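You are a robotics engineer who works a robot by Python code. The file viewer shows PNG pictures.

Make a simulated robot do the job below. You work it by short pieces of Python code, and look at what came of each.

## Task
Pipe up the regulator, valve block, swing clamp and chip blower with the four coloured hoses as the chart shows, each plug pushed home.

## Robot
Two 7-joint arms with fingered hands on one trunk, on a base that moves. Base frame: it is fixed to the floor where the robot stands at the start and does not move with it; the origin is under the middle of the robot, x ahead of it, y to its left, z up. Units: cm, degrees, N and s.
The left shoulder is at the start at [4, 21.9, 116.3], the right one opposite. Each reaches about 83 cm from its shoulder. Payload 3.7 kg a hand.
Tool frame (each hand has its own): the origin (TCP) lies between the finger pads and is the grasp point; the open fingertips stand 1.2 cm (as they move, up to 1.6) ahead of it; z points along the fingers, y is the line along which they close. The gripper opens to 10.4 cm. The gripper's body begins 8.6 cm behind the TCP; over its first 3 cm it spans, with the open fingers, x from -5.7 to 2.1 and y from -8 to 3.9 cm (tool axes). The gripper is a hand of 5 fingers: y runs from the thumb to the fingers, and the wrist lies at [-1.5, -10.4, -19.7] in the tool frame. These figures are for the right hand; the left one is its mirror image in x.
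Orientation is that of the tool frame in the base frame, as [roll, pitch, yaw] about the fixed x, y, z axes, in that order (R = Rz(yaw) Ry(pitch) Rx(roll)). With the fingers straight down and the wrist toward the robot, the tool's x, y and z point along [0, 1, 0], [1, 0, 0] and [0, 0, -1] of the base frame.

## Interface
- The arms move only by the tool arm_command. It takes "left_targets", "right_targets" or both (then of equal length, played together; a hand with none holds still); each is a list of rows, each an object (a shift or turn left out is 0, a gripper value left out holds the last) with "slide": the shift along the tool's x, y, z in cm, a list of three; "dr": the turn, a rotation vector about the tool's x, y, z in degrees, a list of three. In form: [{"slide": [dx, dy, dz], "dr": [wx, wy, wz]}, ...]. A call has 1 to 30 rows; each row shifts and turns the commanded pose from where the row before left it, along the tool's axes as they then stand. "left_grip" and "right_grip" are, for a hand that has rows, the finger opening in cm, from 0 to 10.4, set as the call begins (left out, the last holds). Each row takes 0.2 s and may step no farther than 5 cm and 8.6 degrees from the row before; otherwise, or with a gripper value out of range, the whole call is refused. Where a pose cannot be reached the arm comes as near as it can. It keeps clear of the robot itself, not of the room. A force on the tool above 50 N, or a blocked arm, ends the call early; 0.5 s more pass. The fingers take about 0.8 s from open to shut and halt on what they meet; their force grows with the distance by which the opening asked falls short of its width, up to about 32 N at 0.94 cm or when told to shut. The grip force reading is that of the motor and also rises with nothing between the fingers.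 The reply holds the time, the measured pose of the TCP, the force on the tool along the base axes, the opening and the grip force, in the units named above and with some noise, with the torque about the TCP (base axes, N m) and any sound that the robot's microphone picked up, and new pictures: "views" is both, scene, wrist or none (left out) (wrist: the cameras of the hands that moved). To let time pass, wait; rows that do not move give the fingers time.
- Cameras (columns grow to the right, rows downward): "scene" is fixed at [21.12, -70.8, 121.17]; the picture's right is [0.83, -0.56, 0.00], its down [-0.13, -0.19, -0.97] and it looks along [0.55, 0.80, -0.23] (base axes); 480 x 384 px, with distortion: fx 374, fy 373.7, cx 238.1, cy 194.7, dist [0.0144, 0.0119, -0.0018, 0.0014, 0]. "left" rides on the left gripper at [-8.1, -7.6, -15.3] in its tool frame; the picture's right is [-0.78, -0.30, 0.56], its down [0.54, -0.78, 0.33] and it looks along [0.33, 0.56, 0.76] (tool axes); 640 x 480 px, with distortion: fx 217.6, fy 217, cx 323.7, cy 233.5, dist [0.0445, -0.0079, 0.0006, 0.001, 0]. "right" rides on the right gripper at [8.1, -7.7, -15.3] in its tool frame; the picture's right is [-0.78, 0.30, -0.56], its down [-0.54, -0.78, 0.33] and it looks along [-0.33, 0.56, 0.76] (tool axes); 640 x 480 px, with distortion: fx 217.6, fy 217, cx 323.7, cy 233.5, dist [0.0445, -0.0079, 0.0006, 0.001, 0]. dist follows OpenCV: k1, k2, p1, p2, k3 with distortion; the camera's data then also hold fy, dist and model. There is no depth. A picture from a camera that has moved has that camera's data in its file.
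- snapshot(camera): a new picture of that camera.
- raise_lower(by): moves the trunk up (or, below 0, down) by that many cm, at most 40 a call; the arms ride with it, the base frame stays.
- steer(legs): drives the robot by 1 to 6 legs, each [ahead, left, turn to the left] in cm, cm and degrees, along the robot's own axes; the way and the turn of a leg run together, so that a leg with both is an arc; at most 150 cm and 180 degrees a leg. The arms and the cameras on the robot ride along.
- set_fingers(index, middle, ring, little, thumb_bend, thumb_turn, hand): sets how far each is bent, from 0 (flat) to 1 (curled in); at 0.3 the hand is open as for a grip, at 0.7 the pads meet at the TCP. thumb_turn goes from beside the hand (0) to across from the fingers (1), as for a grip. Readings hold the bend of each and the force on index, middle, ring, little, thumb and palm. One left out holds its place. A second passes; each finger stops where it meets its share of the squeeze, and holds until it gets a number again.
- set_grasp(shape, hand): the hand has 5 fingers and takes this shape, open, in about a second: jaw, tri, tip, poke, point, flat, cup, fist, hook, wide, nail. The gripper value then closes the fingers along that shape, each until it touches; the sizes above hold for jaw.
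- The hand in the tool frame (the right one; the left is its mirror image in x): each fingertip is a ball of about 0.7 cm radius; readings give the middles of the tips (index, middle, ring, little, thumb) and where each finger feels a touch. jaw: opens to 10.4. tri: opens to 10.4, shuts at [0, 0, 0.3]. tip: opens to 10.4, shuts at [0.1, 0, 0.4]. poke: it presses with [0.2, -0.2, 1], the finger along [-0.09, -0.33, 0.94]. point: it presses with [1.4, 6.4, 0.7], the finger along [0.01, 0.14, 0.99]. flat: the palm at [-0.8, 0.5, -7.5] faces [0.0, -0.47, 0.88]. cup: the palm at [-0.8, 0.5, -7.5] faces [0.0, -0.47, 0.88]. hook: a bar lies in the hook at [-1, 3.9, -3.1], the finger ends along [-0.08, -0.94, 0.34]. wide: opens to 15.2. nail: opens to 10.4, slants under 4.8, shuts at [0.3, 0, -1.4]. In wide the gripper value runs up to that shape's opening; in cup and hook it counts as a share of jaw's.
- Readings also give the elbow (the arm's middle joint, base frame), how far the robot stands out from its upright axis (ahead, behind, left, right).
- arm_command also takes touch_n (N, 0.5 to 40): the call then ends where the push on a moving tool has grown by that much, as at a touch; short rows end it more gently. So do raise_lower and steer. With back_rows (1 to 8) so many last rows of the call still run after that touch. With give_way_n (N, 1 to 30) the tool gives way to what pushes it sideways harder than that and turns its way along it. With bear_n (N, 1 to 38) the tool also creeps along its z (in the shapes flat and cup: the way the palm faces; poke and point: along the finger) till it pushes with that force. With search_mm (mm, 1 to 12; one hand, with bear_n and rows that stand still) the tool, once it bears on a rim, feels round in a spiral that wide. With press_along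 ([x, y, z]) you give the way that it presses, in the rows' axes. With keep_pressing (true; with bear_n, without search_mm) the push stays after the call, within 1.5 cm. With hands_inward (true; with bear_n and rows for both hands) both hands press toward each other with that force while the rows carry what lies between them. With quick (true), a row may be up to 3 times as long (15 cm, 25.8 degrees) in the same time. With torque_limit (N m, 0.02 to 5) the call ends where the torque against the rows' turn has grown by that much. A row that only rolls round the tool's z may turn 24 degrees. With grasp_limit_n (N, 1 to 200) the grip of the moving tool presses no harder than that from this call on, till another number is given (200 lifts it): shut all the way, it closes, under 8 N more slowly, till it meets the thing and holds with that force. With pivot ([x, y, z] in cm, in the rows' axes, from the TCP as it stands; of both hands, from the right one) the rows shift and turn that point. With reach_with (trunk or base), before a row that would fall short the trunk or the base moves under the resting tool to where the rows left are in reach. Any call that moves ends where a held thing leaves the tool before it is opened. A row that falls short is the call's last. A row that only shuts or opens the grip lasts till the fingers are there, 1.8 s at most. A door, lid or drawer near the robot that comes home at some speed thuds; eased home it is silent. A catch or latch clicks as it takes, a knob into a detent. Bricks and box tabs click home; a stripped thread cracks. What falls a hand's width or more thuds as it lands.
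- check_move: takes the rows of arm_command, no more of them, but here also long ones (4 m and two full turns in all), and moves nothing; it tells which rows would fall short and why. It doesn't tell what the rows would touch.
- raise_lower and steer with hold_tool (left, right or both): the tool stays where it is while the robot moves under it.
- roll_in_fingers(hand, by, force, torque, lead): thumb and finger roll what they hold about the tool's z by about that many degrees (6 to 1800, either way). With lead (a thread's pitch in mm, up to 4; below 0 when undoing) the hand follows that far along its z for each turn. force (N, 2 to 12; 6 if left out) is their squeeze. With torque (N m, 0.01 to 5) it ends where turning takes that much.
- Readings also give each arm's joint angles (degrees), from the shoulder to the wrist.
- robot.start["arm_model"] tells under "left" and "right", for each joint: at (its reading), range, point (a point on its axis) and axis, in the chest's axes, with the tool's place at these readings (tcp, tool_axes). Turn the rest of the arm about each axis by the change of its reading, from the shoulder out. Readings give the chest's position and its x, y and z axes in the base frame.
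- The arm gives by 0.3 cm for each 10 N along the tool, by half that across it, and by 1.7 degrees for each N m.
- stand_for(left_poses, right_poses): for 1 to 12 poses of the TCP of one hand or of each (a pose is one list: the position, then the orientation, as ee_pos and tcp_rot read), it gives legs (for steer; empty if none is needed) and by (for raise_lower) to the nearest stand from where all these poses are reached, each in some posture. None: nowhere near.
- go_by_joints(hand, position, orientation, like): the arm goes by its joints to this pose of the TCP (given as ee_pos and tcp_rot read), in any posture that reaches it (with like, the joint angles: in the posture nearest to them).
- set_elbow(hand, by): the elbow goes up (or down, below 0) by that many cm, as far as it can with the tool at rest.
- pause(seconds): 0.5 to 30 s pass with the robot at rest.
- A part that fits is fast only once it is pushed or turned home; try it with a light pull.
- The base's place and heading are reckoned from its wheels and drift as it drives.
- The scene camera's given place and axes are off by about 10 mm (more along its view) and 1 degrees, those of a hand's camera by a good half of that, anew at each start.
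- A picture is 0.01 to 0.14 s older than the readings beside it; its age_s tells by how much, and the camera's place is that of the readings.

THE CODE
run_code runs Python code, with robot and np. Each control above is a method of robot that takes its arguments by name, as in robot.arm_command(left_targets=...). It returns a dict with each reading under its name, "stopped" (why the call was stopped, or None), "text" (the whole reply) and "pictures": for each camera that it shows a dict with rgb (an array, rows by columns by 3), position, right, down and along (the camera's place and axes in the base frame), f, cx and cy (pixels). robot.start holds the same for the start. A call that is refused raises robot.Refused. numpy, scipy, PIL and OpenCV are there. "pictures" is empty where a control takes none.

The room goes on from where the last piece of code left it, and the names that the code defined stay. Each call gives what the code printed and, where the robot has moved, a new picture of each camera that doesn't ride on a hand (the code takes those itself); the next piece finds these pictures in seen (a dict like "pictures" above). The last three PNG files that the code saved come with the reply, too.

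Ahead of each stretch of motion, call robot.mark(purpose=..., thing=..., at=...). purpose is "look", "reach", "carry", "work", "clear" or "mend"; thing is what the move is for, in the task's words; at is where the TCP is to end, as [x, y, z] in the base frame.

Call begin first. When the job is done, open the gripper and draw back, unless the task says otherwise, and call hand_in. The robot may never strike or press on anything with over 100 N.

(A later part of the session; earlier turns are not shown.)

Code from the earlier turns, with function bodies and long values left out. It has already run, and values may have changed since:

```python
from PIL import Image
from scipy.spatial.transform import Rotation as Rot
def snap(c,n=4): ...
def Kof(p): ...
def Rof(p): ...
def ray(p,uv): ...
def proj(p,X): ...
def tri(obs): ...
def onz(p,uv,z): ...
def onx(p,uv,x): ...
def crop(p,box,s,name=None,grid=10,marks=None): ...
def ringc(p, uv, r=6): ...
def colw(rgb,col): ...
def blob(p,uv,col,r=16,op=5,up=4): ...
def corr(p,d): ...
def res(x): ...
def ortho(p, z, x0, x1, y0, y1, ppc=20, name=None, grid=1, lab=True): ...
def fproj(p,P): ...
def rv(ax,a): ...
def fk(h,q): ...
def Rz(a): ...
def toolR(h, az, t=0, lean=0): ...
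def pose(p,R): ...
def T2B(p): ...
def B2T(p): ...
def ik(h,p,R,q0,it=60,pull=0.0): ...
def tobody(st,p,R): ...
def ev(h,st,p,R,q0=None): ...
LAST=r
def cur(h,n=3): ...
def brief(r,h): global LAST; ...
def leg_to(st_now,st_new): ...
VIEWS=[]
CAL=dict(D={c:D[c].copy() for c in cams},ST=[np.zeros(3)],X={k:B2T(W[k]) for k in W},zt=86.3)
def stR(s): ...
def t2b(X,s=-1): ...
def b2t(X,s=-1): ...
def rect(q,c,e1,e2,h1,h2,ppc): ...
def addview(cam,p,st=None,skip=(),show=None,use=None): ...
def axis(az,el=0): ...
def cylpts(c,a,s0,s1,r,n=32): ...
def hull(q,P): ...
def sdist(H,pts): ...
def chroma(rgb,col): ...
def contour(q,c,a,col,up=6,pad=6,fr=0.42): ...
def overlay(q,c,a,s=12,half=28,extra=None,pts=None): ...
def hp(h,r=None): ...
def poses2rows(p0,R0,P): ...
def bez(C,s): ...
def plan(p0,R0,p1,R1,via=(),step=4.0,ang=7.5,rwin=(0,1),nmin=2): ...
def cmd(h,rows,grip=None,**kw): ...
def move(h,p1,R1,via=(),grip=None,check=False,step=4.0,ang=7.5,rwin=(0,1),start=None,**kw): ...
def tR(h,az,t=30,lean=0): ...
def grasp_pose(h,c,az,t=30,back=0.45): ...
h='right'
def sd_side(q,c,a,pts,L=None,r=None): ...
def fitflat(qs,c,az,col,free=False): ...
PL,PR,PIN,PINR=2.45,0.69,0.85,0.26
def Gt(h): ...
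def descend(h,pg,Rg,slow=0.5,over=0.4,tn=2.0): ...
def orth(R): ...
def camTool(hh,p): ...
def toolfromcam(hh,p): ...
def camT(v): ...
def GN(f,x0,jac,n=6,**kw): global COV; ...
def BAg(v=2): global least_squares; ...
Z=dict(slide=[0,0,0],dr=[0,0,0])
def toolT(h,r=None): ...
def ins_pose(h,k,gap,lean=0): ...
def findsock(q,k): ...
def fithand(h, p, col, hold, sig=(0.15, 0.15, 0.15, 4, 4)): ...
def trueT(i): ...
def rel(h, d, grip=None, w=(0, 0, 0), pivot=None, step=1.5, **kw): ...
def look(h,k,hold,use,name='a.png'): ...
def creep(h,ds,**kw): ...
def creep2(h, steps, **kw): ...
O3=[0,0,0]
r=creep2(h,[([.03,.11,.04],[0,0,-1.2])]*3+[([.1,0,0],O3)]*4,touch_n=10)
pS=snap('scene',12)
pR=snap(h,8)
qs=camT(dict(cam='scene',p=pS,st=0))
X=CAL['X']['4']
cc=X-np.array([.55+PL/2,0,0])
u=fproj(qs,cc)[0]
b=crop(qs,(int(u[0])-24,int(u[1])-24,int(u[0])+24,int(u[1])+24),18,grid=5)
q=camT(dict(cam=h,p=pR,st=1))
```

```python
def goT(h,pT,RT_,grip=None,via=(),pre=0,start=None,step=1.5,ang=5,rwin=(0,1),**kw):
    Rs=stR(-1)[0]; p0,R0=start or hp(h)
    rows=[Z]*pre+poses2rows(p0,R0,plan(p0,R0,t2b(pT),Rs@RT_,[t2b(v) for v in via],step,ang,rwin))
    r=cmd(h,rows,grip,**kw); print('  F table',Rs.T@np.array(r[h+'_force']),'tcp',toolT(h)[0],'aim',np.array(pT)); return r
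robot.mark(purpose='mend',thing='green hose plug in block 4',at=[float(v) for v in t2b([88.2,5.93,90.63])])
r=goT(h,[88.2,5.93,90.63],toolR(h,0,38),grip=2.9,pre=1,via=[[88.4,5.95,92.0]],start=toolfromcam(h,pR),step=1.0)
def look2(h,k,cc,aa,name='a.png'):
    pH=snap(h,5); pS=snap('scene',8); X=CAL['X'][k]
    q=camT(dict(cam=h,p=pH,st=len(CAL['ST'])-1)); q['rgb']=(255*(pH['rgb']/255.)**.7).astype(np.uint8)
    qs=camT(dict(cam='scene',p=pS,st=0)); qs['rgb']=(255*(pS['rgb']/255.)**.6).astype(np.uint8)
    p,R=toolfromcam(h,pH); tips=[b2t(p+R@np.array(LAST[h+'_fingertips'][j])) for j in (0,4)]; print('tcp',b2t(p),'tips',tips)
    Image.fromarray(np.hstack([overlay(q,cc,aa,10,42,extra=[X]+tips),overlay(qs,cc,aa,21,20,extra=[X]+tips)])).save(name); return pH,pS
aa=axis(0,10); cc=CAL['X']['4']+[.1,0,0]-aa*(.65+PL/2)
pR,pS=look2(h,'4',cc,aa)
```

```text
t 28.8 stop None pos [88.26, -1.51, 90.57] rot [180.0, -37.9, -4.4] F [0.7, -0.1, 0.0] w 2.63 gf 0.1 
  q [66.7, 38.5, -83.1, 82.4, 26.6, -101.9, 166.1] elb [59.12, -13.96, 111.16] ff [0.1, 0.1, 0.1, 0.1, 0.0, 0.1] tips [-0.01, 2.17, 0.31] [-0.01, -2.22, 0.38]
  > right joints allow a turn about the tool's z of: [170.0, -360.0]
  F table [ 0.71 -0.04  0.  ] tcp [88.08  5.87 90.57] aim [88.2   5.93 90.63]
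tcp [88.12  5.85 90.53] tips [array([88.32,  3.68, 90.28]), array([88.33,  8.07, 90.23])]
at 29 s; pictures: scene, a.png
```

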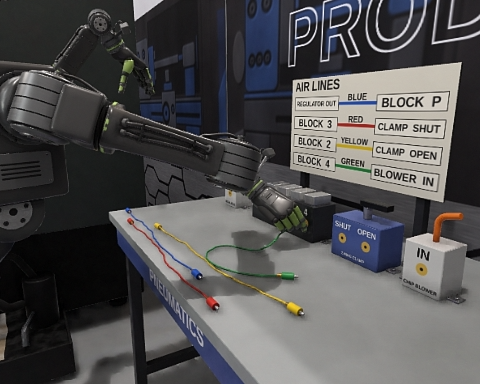

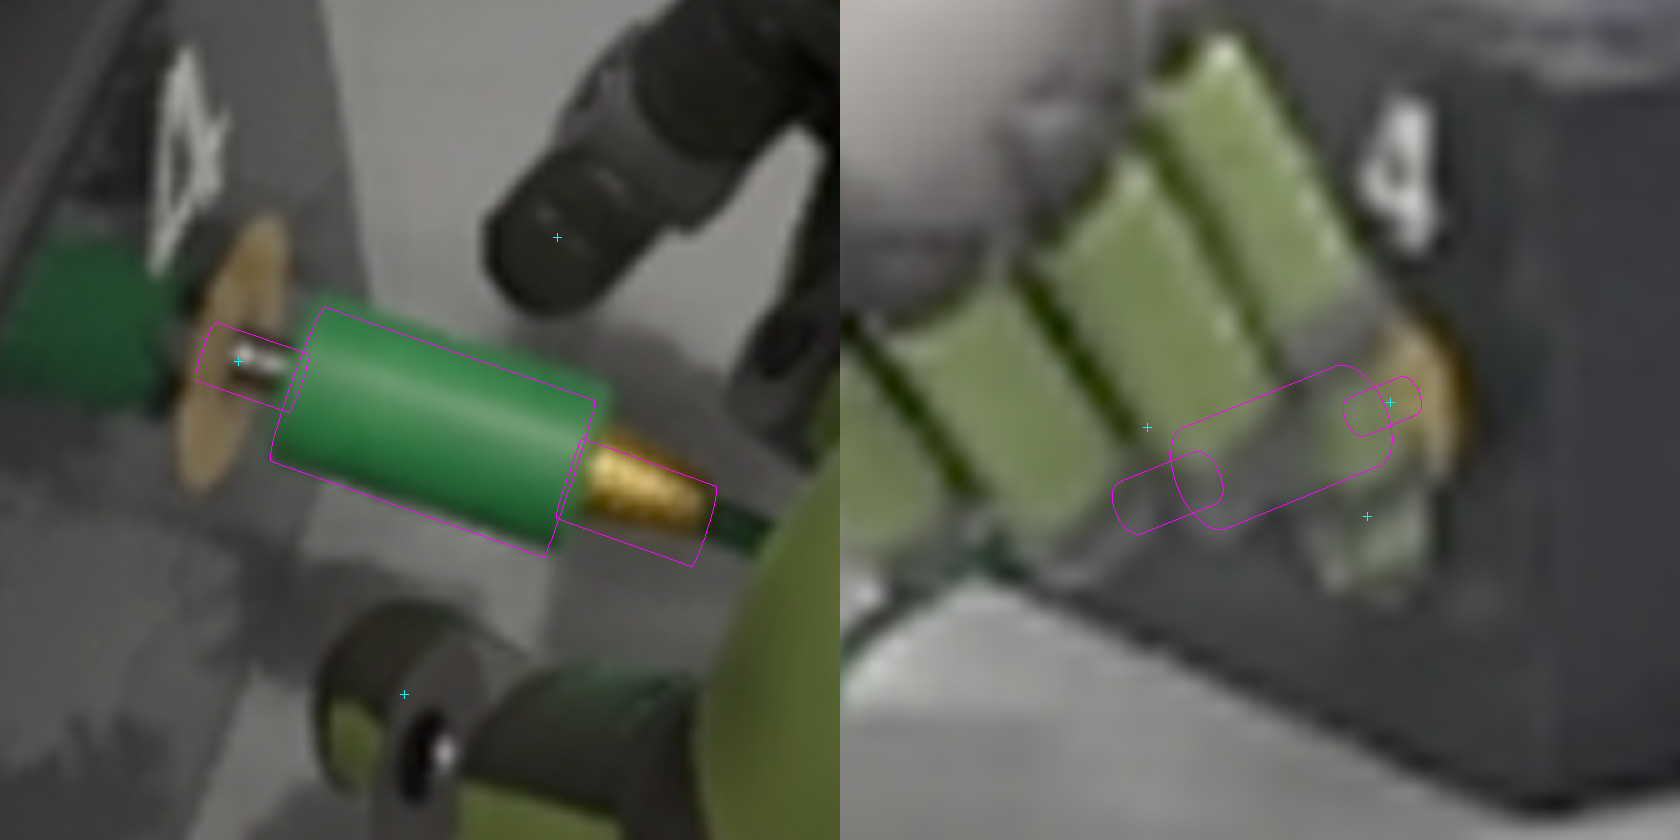

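```python
r=cmd(h,[Z],grip=0.0)
pR,pS=look2(h,'4',cc,aa)
```

```text
t 31.1 stop None pos [88.14, -1.65, 90.56] rot [-179.9, -37.8, -4.6] F [-2.9, -1.8, -2.0] w 0.38 gf 27.4 
  q [66.7, 38.6, -83.0, 82.5, 26.8, -102.2, 166.0] elb [59.35, -13.93, 111.18] ff [17.0, 0.0, 0.0, 0.0, 14.3, 0.0] tips [0.18, 0.18, 0.29] [-0.07, -0.63, 0.11]
  > left_mean force: [0.03, 0.02, -0.05]
  > right_mean force: [-0.75, -0.78, -0.17]
  > right_touch: [[0.34, 0.24, -0.28], -, -, -, [0.16, -0.46, -0.63]]
  > right joints allow a turn about the tool's z of: [170.0, -360.0]
tcp [88.08  5.78 90.64] tips [array([88.4 ,  5.6 , 90.52]), array([88.09,  6.41, 90.51])]
at 31 s; pictures: scene, a.png
```

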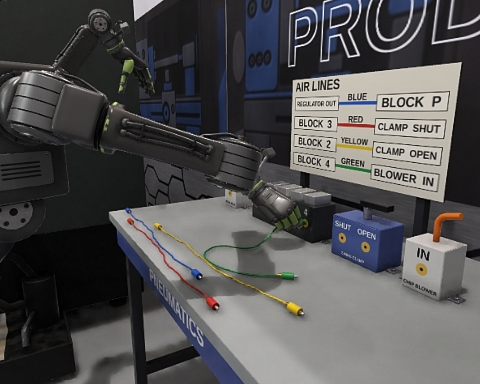

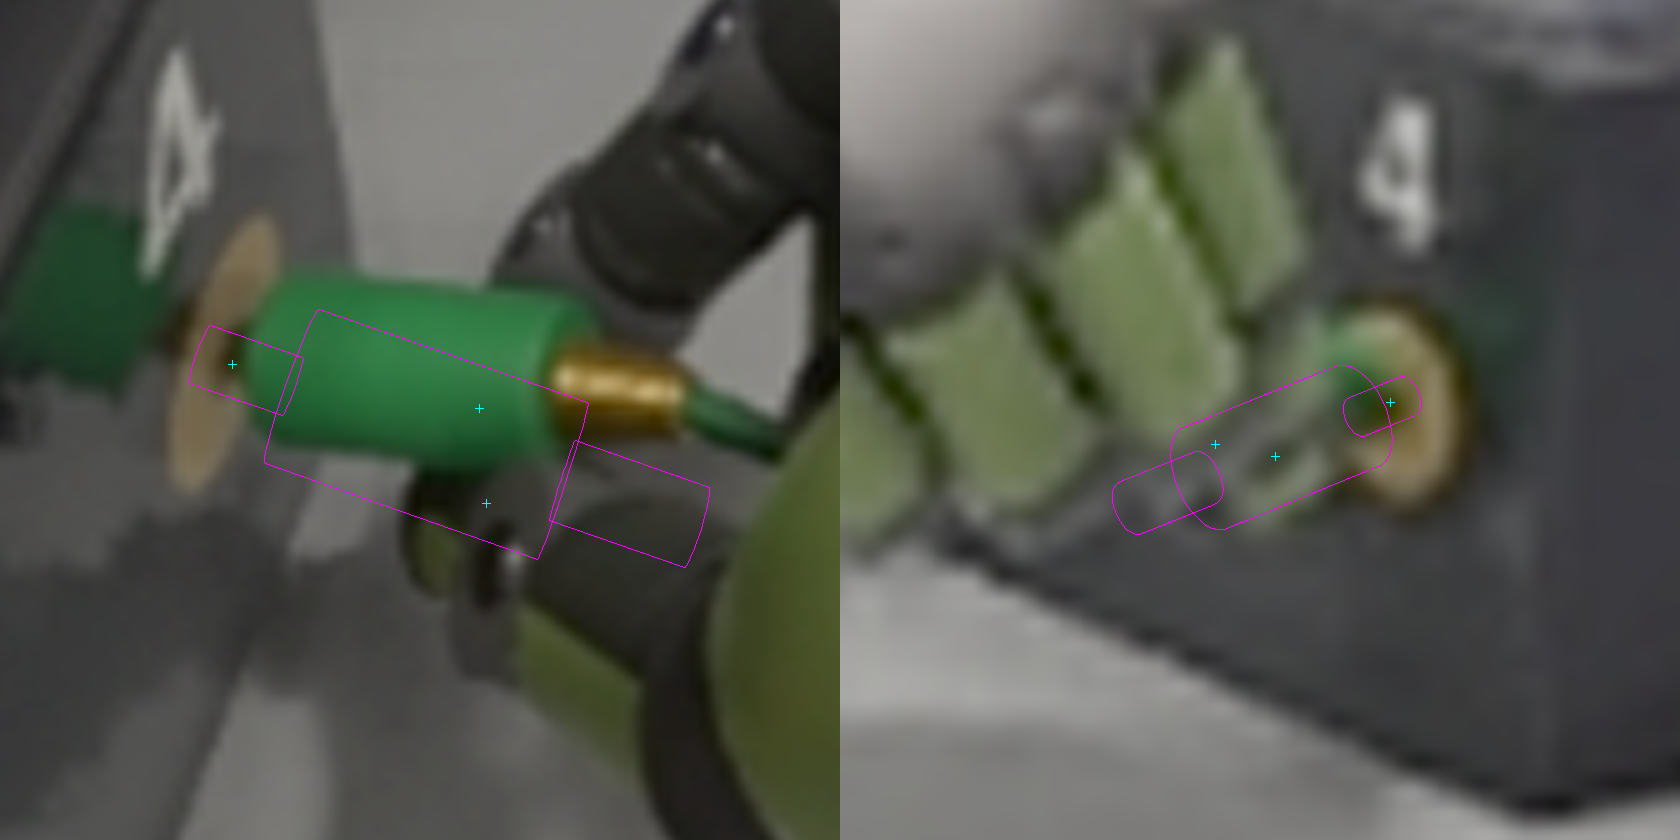

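```python
robot.mark(purpose='mend',thing='green hose plug in block 4',at=[float(v) for v in t2b([88.1,5.85,89.7])])
r=creep2(h,[([0,.02,-.19],O3)]*5+[(O3,O3)]*2,touch_n=6)
pR,pS=look2(h,'4',CAL['X']['4']-[.55+PL/2,0,0],axis(0))
```

```text
t 32.4 stop stopped in row 4 (right hand): the force on the tool changed by as much as was asked; the commanded pose now lies on the row's line, as far along as the tool got pos [88.04, -1.55, 90.38] rot [-179.9, -37.8, -4.7] F [-3.9, -1.4, -4.2] w 0.6 gf 31.7 
  q [66.4, 38.4, -82.8, 82.2, 26.6, -102.1, 166.0] elb [59.05, -13.96, 110.91] ff [26.6, 0.0, 0.1, 0.1, 0.0, 0.0] tips [0.45, -1.51, -0.55] [-0.34, 1.22, -0.67]
  > right_touch: [[0.47, -0.32, -1.8], -, -, -, -]
  > right joints allow a turn about the tool's z of: [170.0, -360.0]
  > stopped in row 4 (right hand): the force on the tool changed by as much as was asked; the commanded pose now lies on the row's line, as far along as the tool got
  F table [-3.77 -1.72 -4.2 ] tq [-0.01  0.11 -0.11] tcp [87.86  5.81 90.38]
tcp [87.89  5.8  90.37] tips [array([87.91,  7.31, 91.08]), array([87.21,  4.58, 90.69])]
at 32 s; pictures: scene, a.png
```

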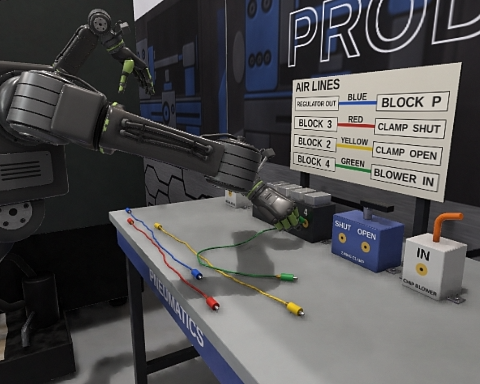

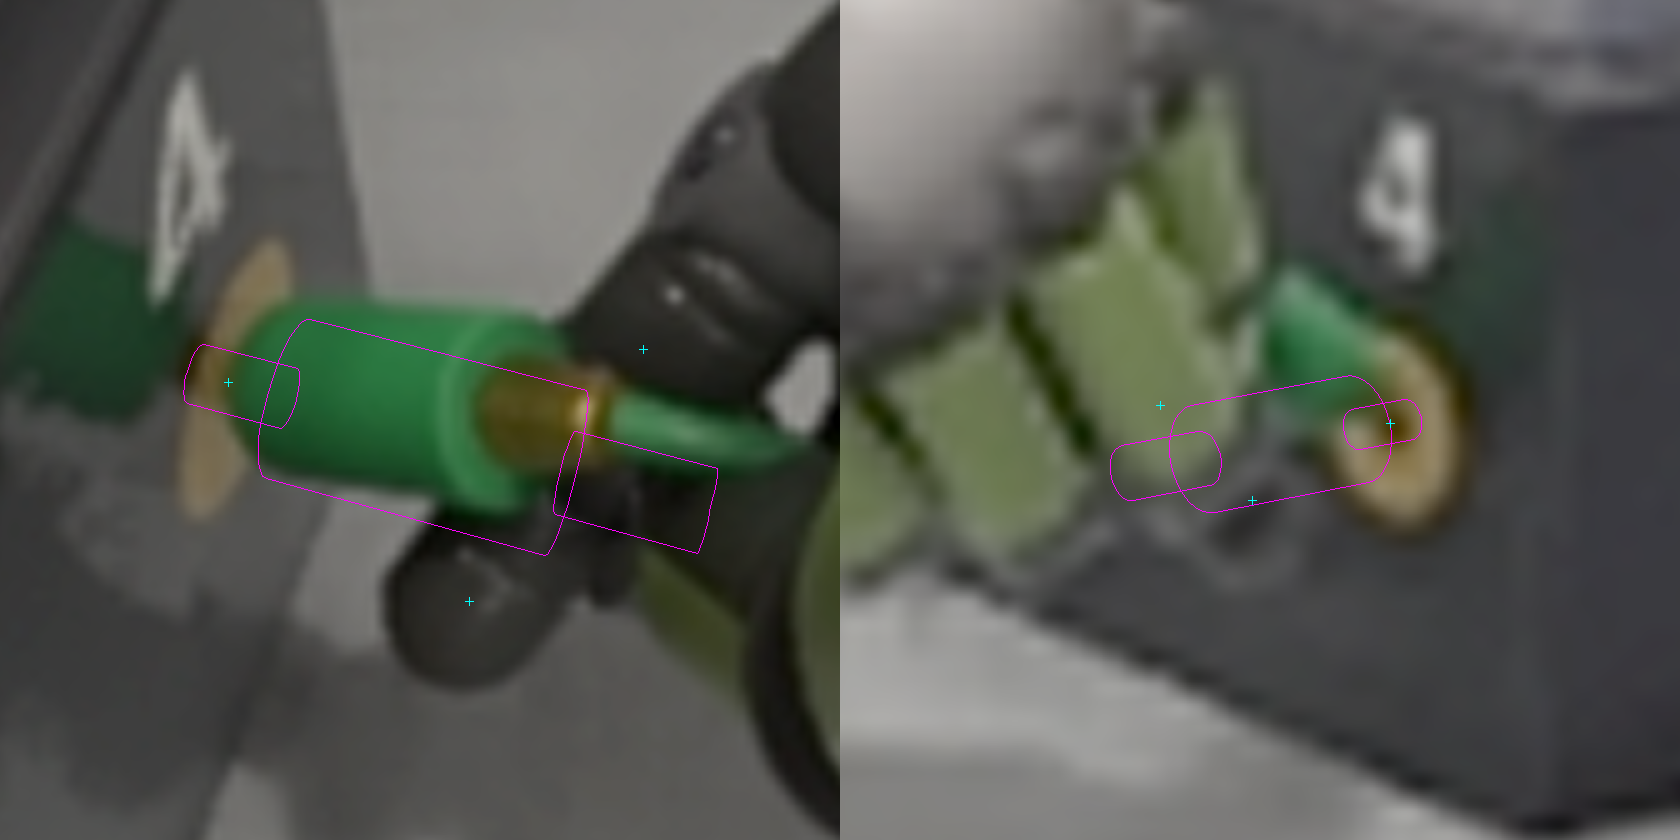

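```python
r=cmd(h,[Z],grip=2.6)
pR,pS=look2(h,'4',CAL['X']['4']-[.55+PL/2,0,0],axis(0))
Image.fromarray(pR['rgb']).resize((1280,960),Image.LANCZOS).save('b.png')
```

```text
t 34.2 stop None pos [88.05, -1.51, 90.59] rot [-179.9, -37.9, -4.7] F [-4.2, 0.0, 1.1] w 2.32 gf 0.0 
  q [66.4, 38.4, -82.7, 82.3, 26.5, -102.3, 166.0] elb [59.05, -13.96, 110.91] ff [0.0, 0.1, 0.0, 0.0, 0.1, 0.0] tips [-0.02, 1.97, 0.46] [0.04, -2.17, 0.32]
  > left_mean force: [0.01, -0.27, -0.27]
  > right_mean force: [-3.25, -0.31, -0.36]
  > right joints allow a turn about the tool's z of: [180.0, -360.0]
tcp [87.93  5.96 90.63] tips [array([88.2 ,  3.99, 90.26]), array([88.16,  8.13, 90.4 ])]
at 34 s; pictures: scene, a.png, b.png
```

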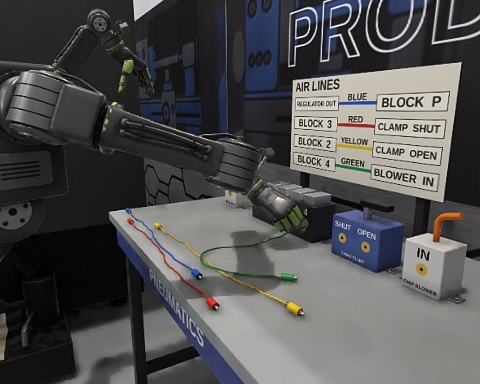

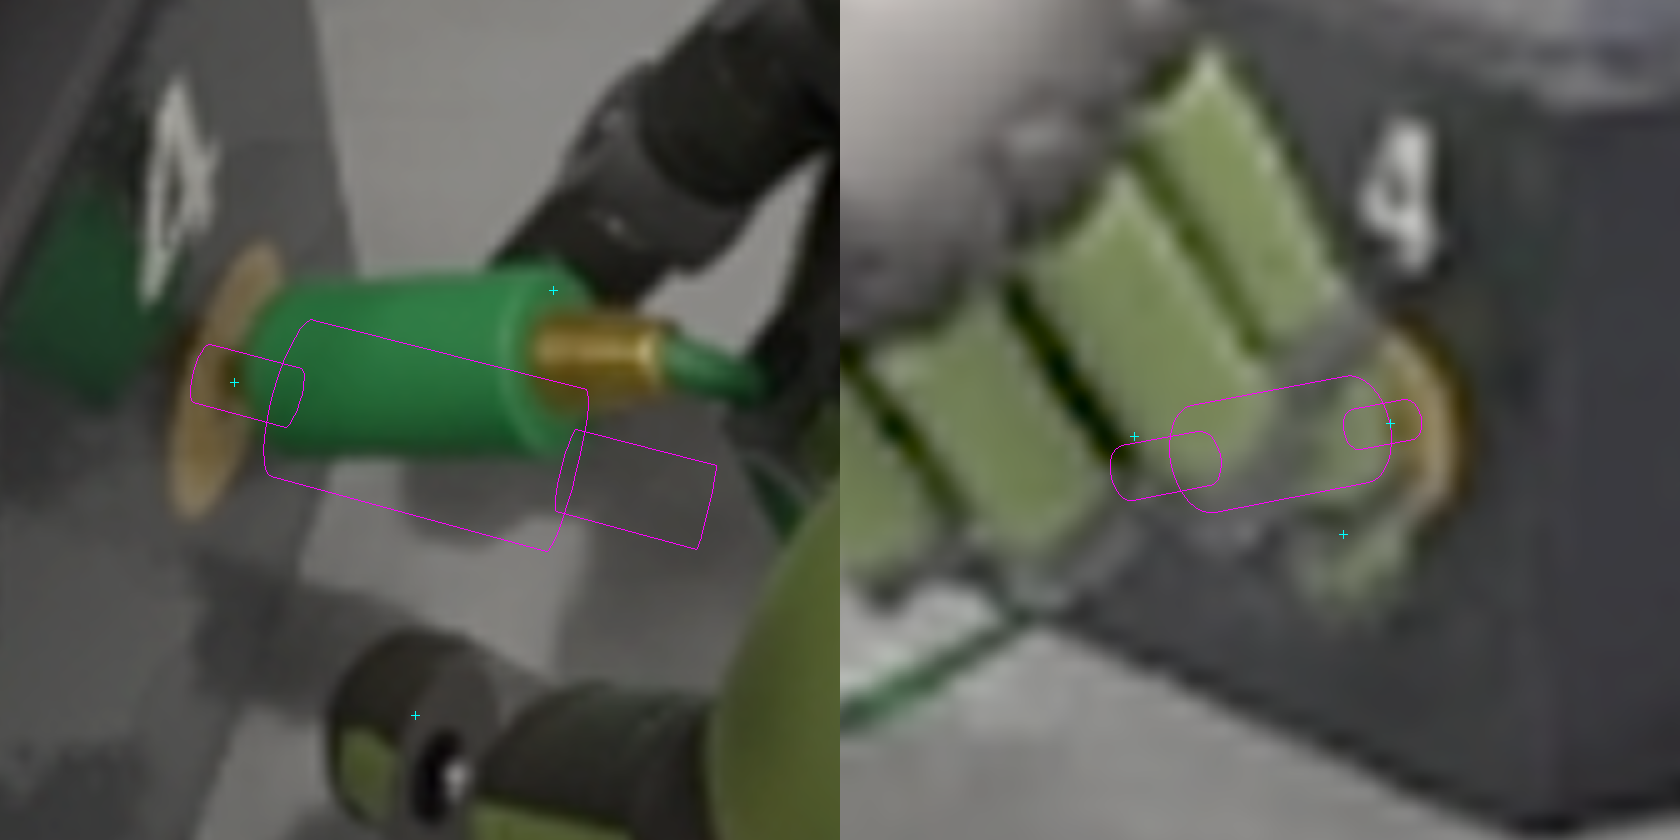

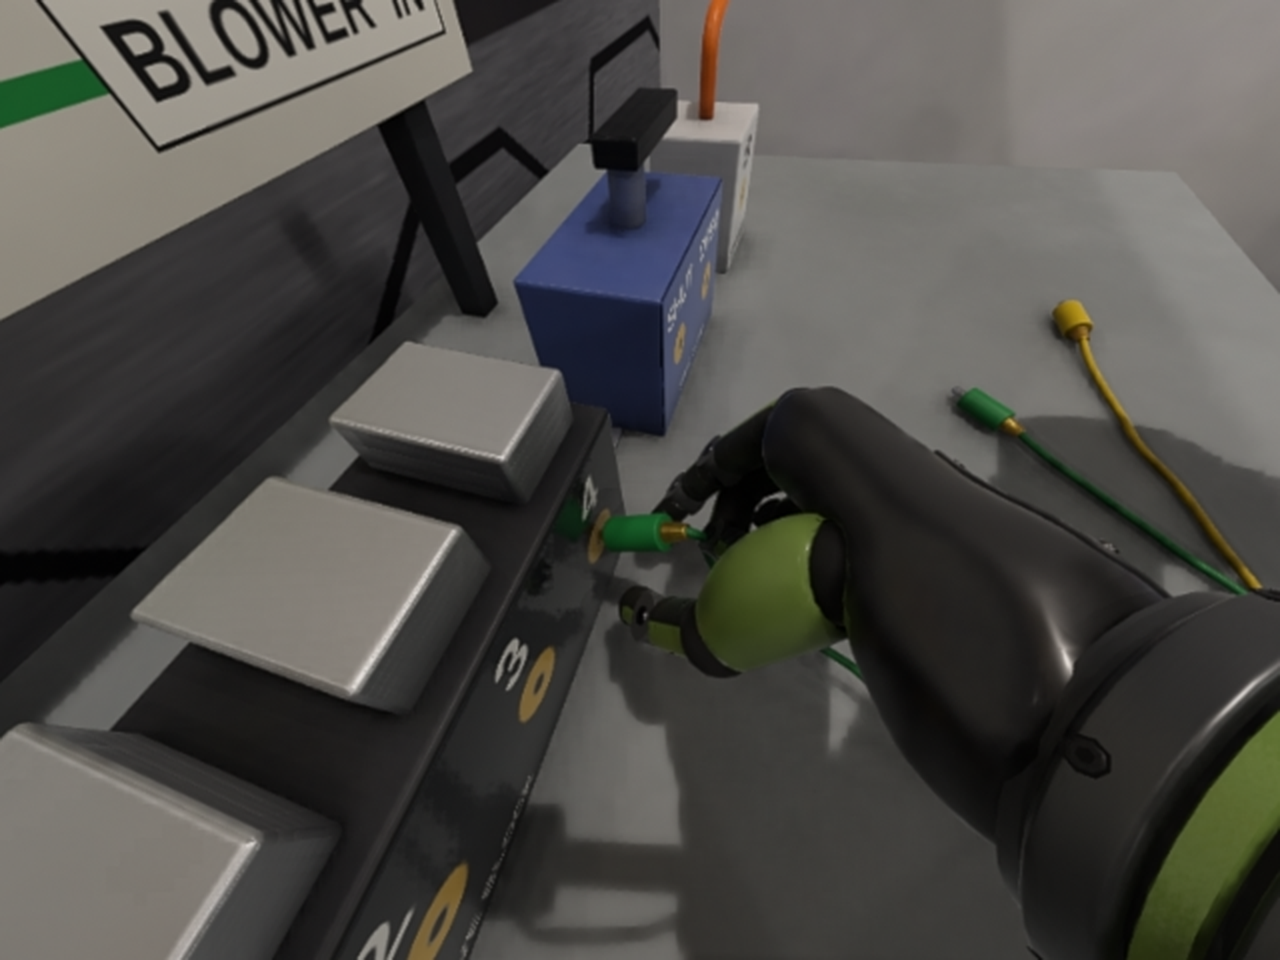

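```python
r=creep2(h,[([-.2,0,.03],[0,.8,0])]*7+[(O3,O3)]*2)
pR,pS=look2(h,'4',CAL['X']['4']-[.55+PL/2,0,0],axis(0))
Image.fromarray(pR['rgb']).resize((1280,960),Image.LANCZOS).save('b.png')
```

```text
t 36.8 stop None pos [86.93, -1.38, 90.56] rot [-179.8, -32.4, -4.6] F [-0.2, 0.8, -0.2] w 2.28 gf 0.0 
  q [66.8, 38.7, -81.0, 83.0, 30.6, -104.6, 162.4] elb [59.13, -13.87, 111.19] ff [0.0, 0.0, 0.0, 0.0, 0.0, 0.0] tips [0.1, 1.95, 0.55] [0.04, -2.17, 0.32]
  > left_mean force: [-0.04, 0.37, 0.0]
  > right_mean force: [-0.26, 0.14, 0.04]
  > right joints allow a turn about the tool's z of: [40.0, -360.0]
  F table [-0.27  0.78 -0.2 ] tq [ 0.01 -0.04 -0.02] tcp [86.74  5.89 90.56]
tcp [86.71  5.99 90.43] tips [array([87.09,  4.04, 90.02]), array([86.91,  8.16, 90.19])]
at 37 s; pictures: scene, a.png, b.png
```

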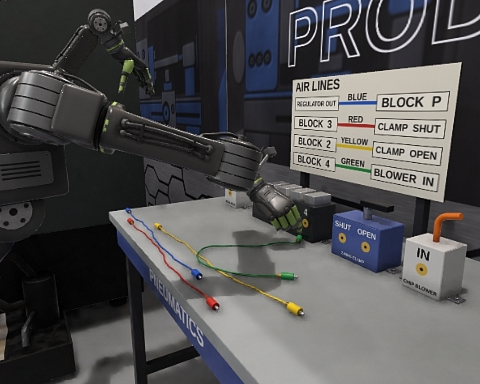

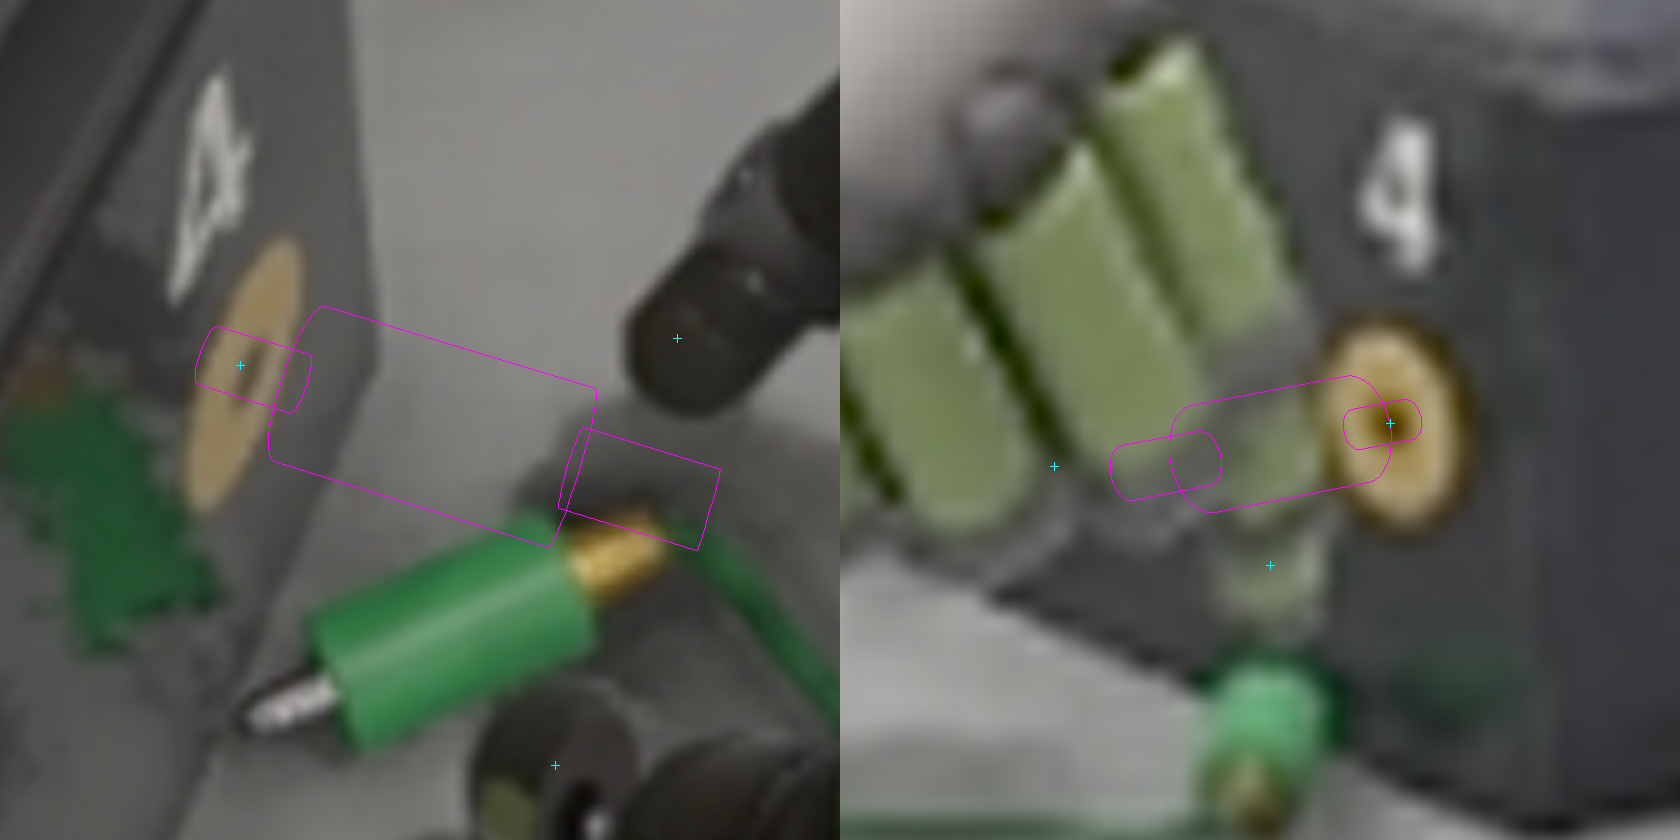

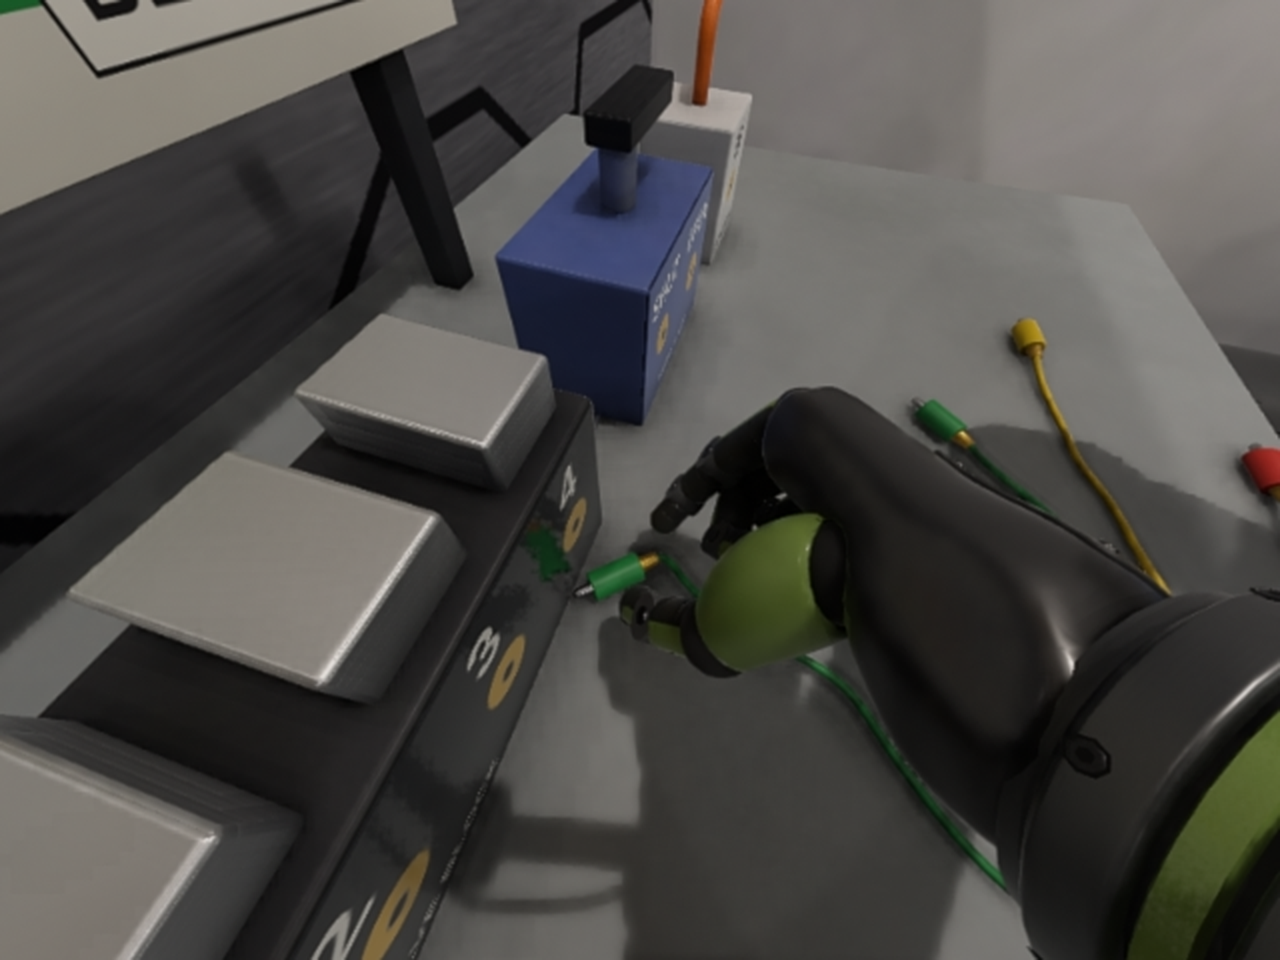

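```python
i,im=addview('right',pR,use=['2','3','4','SHUT']); BAg(1); q=camT(VIEWS[i])
c0=onz(q,(308,288.5),86.65); c,az,cs=fitflat([q],c0,40,'g',True); print(c,az)
PL,PIN,PINR=2.5,0.95,0.25
qs=camT(dict(cam='scene',p=pS,st=0))
Image.fromarray(np.hstack([overlay(q,c,axis(az),14,30,pts=cs[0]),overlay(qs,c,axis(az),28,15)])).save('a.png')
ortho(qs,86.2,45,95,-35,45,14,'b.png',grid=5)
print(trueT(i)[0],trueT(6)[0])
```

```text
right 9 {'2': 1.2, '3': 1.24, '4': 1.26, 'SHUT': 1.33}
cost 18.5 {'scene': array([ 0.17,  0.16,  0.5 , -0.04, -0.23, -0.1 ]), 'left': array([ 0.53, -0.04,  1.  ,  0.03, -0.2 , -0.14]), 'right': array([-0.22, -0.2 ,  0.01, -0.11,  0.39, -0.36])} ST [ 0.   -0.21 -0.11] zt 85.99 zs 90.81
  v 9 right [-0.02 -0.07 -0.06  0.03  0.01 -0.05] 2(-0.1,0.1) 3(0.1,-0.3) 4(-0.0,0.1) SHUT(0.0,0.0)
   L,r [2.42 0.71]
[88.67  6.11 86.68] 44.02520631081584
[86.75  5.98 90.52] [71.22 52.8  87.17]
at 37 s; pictures: a.png, b.png
```

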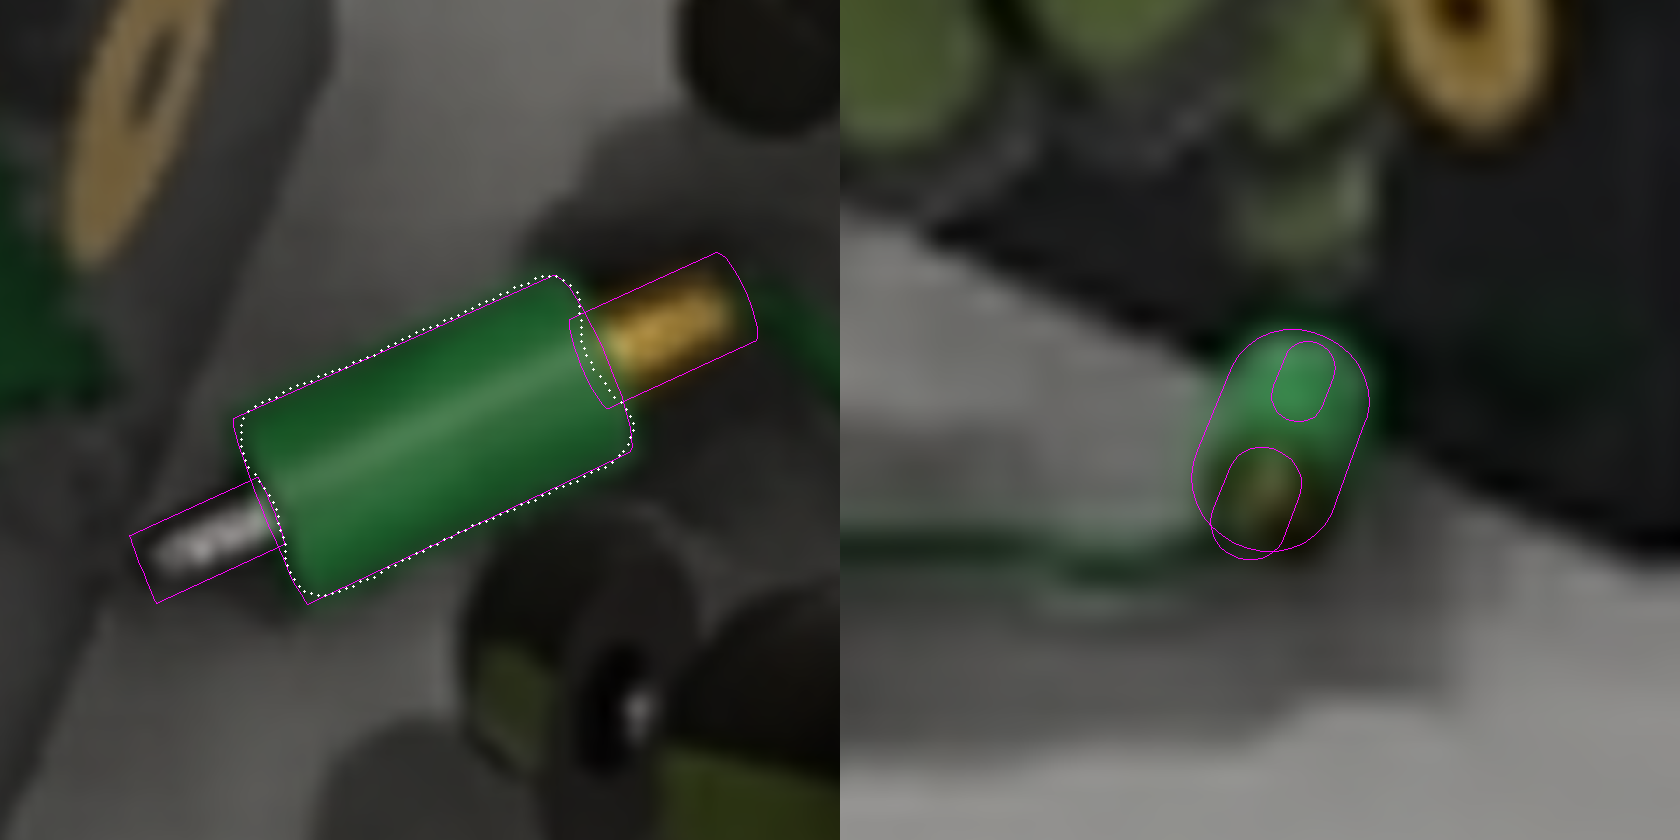

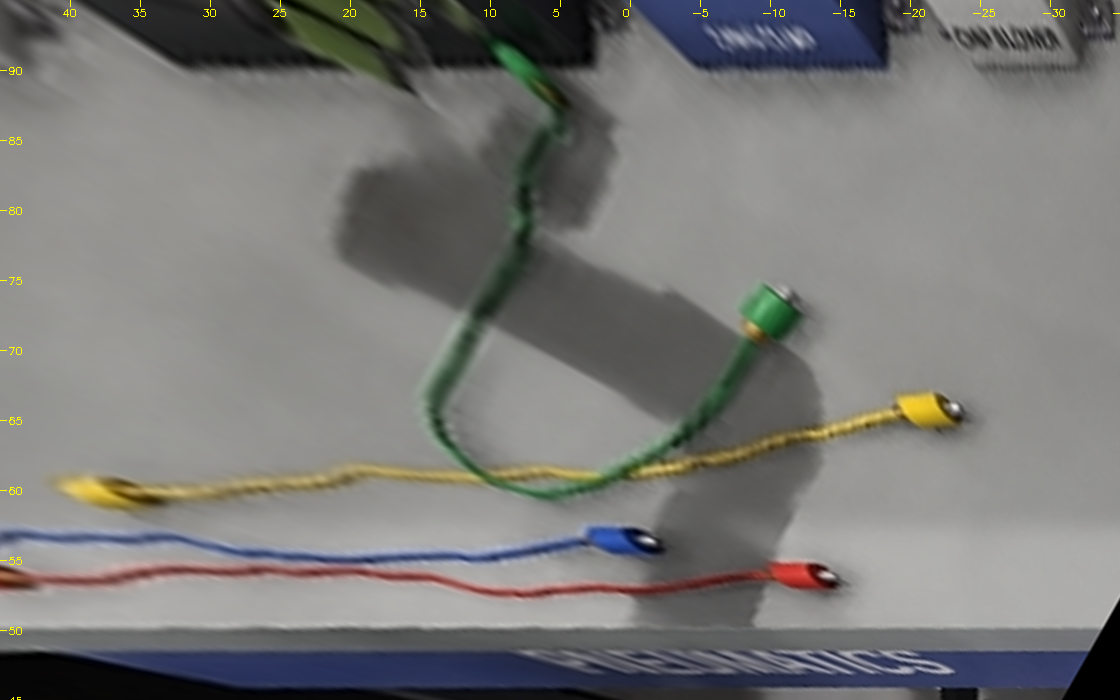

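```python
Rg=toolR(h,36,30); pin_=c-0.5*axis(az); pT=np.r_[pin_[:2],86.86]-Rg@Gt(h); print(pT)
robot.mark(purpose='mend',thing='green hose plug',at=[float(v) for v in t2b(pT)])
p0,R0=toolfromcam(h,pR); Rs=stR(-1)[0]
P=plan(p0,R0,t2b(pT+[0,0,1.9]),Rs@Rg,via=[t2b([87.2,5.6,90.2])],step=1.2,ang=6)
r=cmd(h,poses2rows(p0,R0,P),grip=2.1,touch_n=4)
pR,pS=look2(h,'4',c,axis(az))
```

```text
[88.14  5.65 87.21]
t 38.9 stop None pos [88.3, -1.84, 89.15] rot [180.0, -29.8, 31.3] F [0.1, 0.0, -0.6] w 1.85 gf 0.1 
  q [66.1, 53.5, -85.4, 93.5, 26.8, -74.6, 138.0] elb [55.58, -21.09, 113.14] ff [0.1, 0.0, 0.0, 0.1, 0.0, 0.0] tips [-0.03, 1.8, 0.48] [-0.07, -1.84, 0.3]
  > right joints allow a turn about the tool's z of: [130.0, -360.0]
tcp [88.09  5.71 89.17] tips [array([89.32,  4.38, 88.74]), array([87.08,  7.25, 88.88])]
at 39 s; pictures: scene, a.png
```

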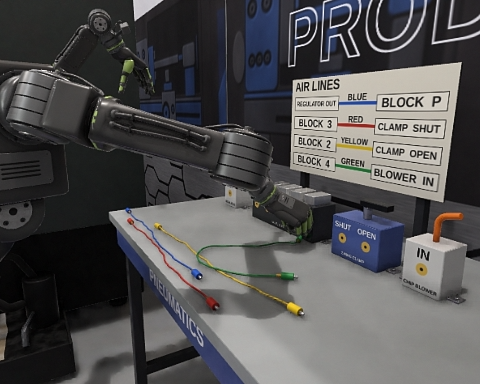

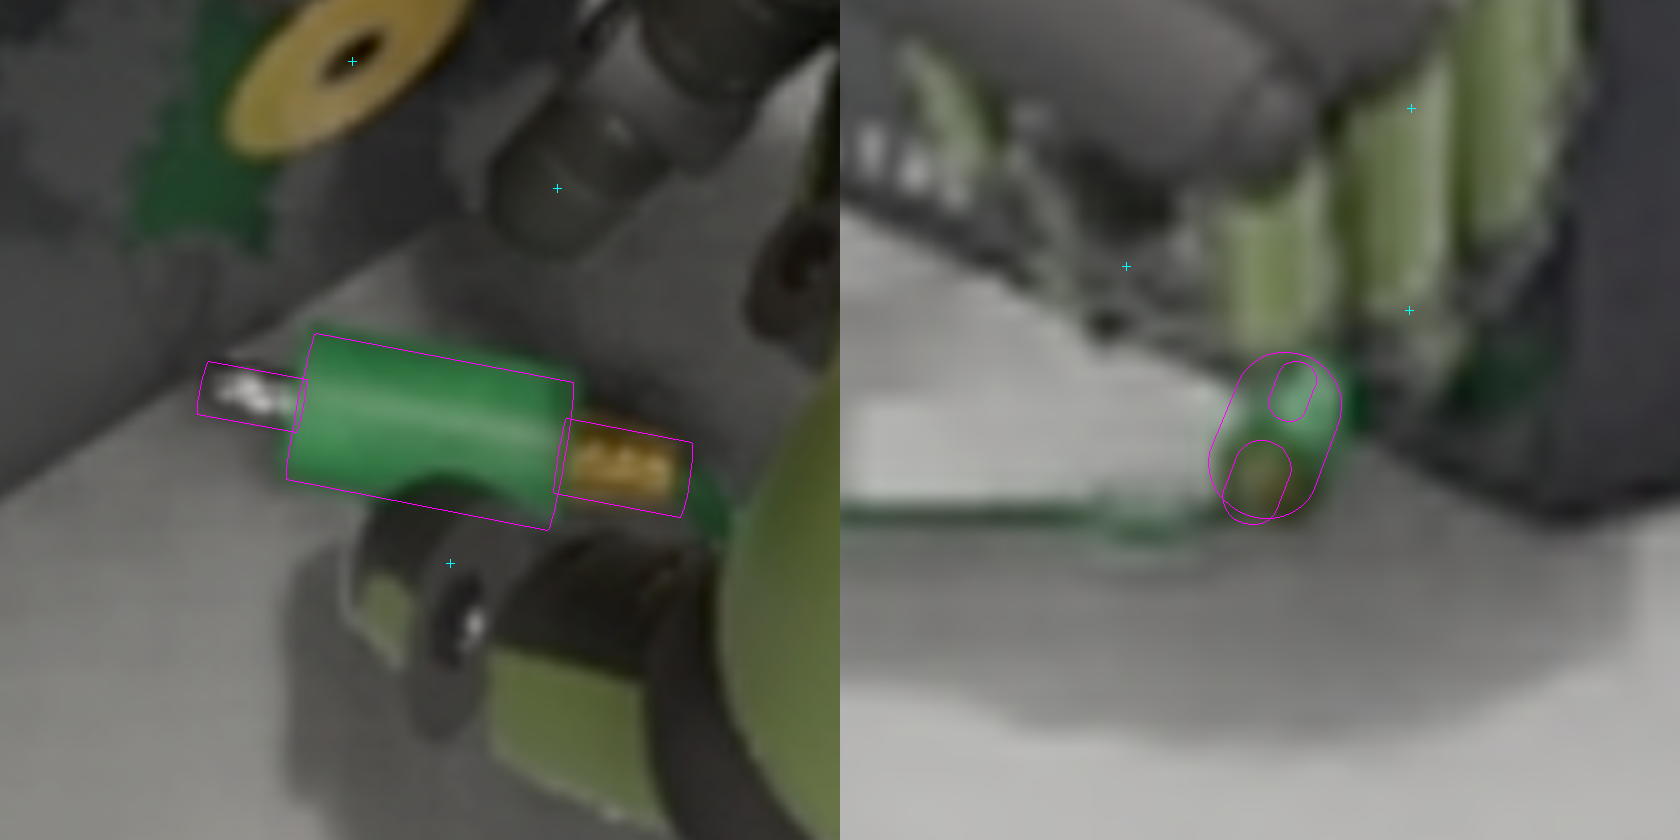

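```python
r=creep2(h,[([.02,-.02,-.35],O3)]*5+[([0,0,-.1],O3)]*10,touch_n=10)
pR,pS=look2(h,'4',c,axis(az))
```

```text
t 42.5 stop stopped in row 15 (right hand): the force on the tool changed by as much as was asked; the commanded pose now lies on the row's line, as far along as the tool got pos [88.39, -1.9, 87.15] rot [-179.9, -30.0, 31.1] F [-0.1, -0.5, 3.7] w 1.94 gf 0.9 
  q [63.7, 52.4, -85.1, 90.8, 25.0, -72.3, 138.9] elb [55.67, -20.69, 112.16] ff [1.9, 0.0, 0.0, 0.1, 1.3, 0.0] tips [0.0, 1.57, 0.38] [0.06, -1.69, 0.32]
  > right_touch: [[-0.54, 1.64, 1.02], -, -, -, [-0.48, -1.75, 1.06]]
  > right joints allow a turn about the tool's z of: [120.0, -90.0]
  > stopped in row 15 (right hand): the force on the tool changed by as much as was asked; the commanded pose now lies on the row's line, as far along as the tool got
  F table [-0.06 -0.51  3.7 ] tq [0.03 0.   0.  ] tcp [88.25  5.49 87.15]
tcp [88.43  5.5  87.18] tips [array([89.51,  4.34, 86.85]), array([87.61,  7.  , 86.93])]
at 43 s; pictures: scene, a.png
```

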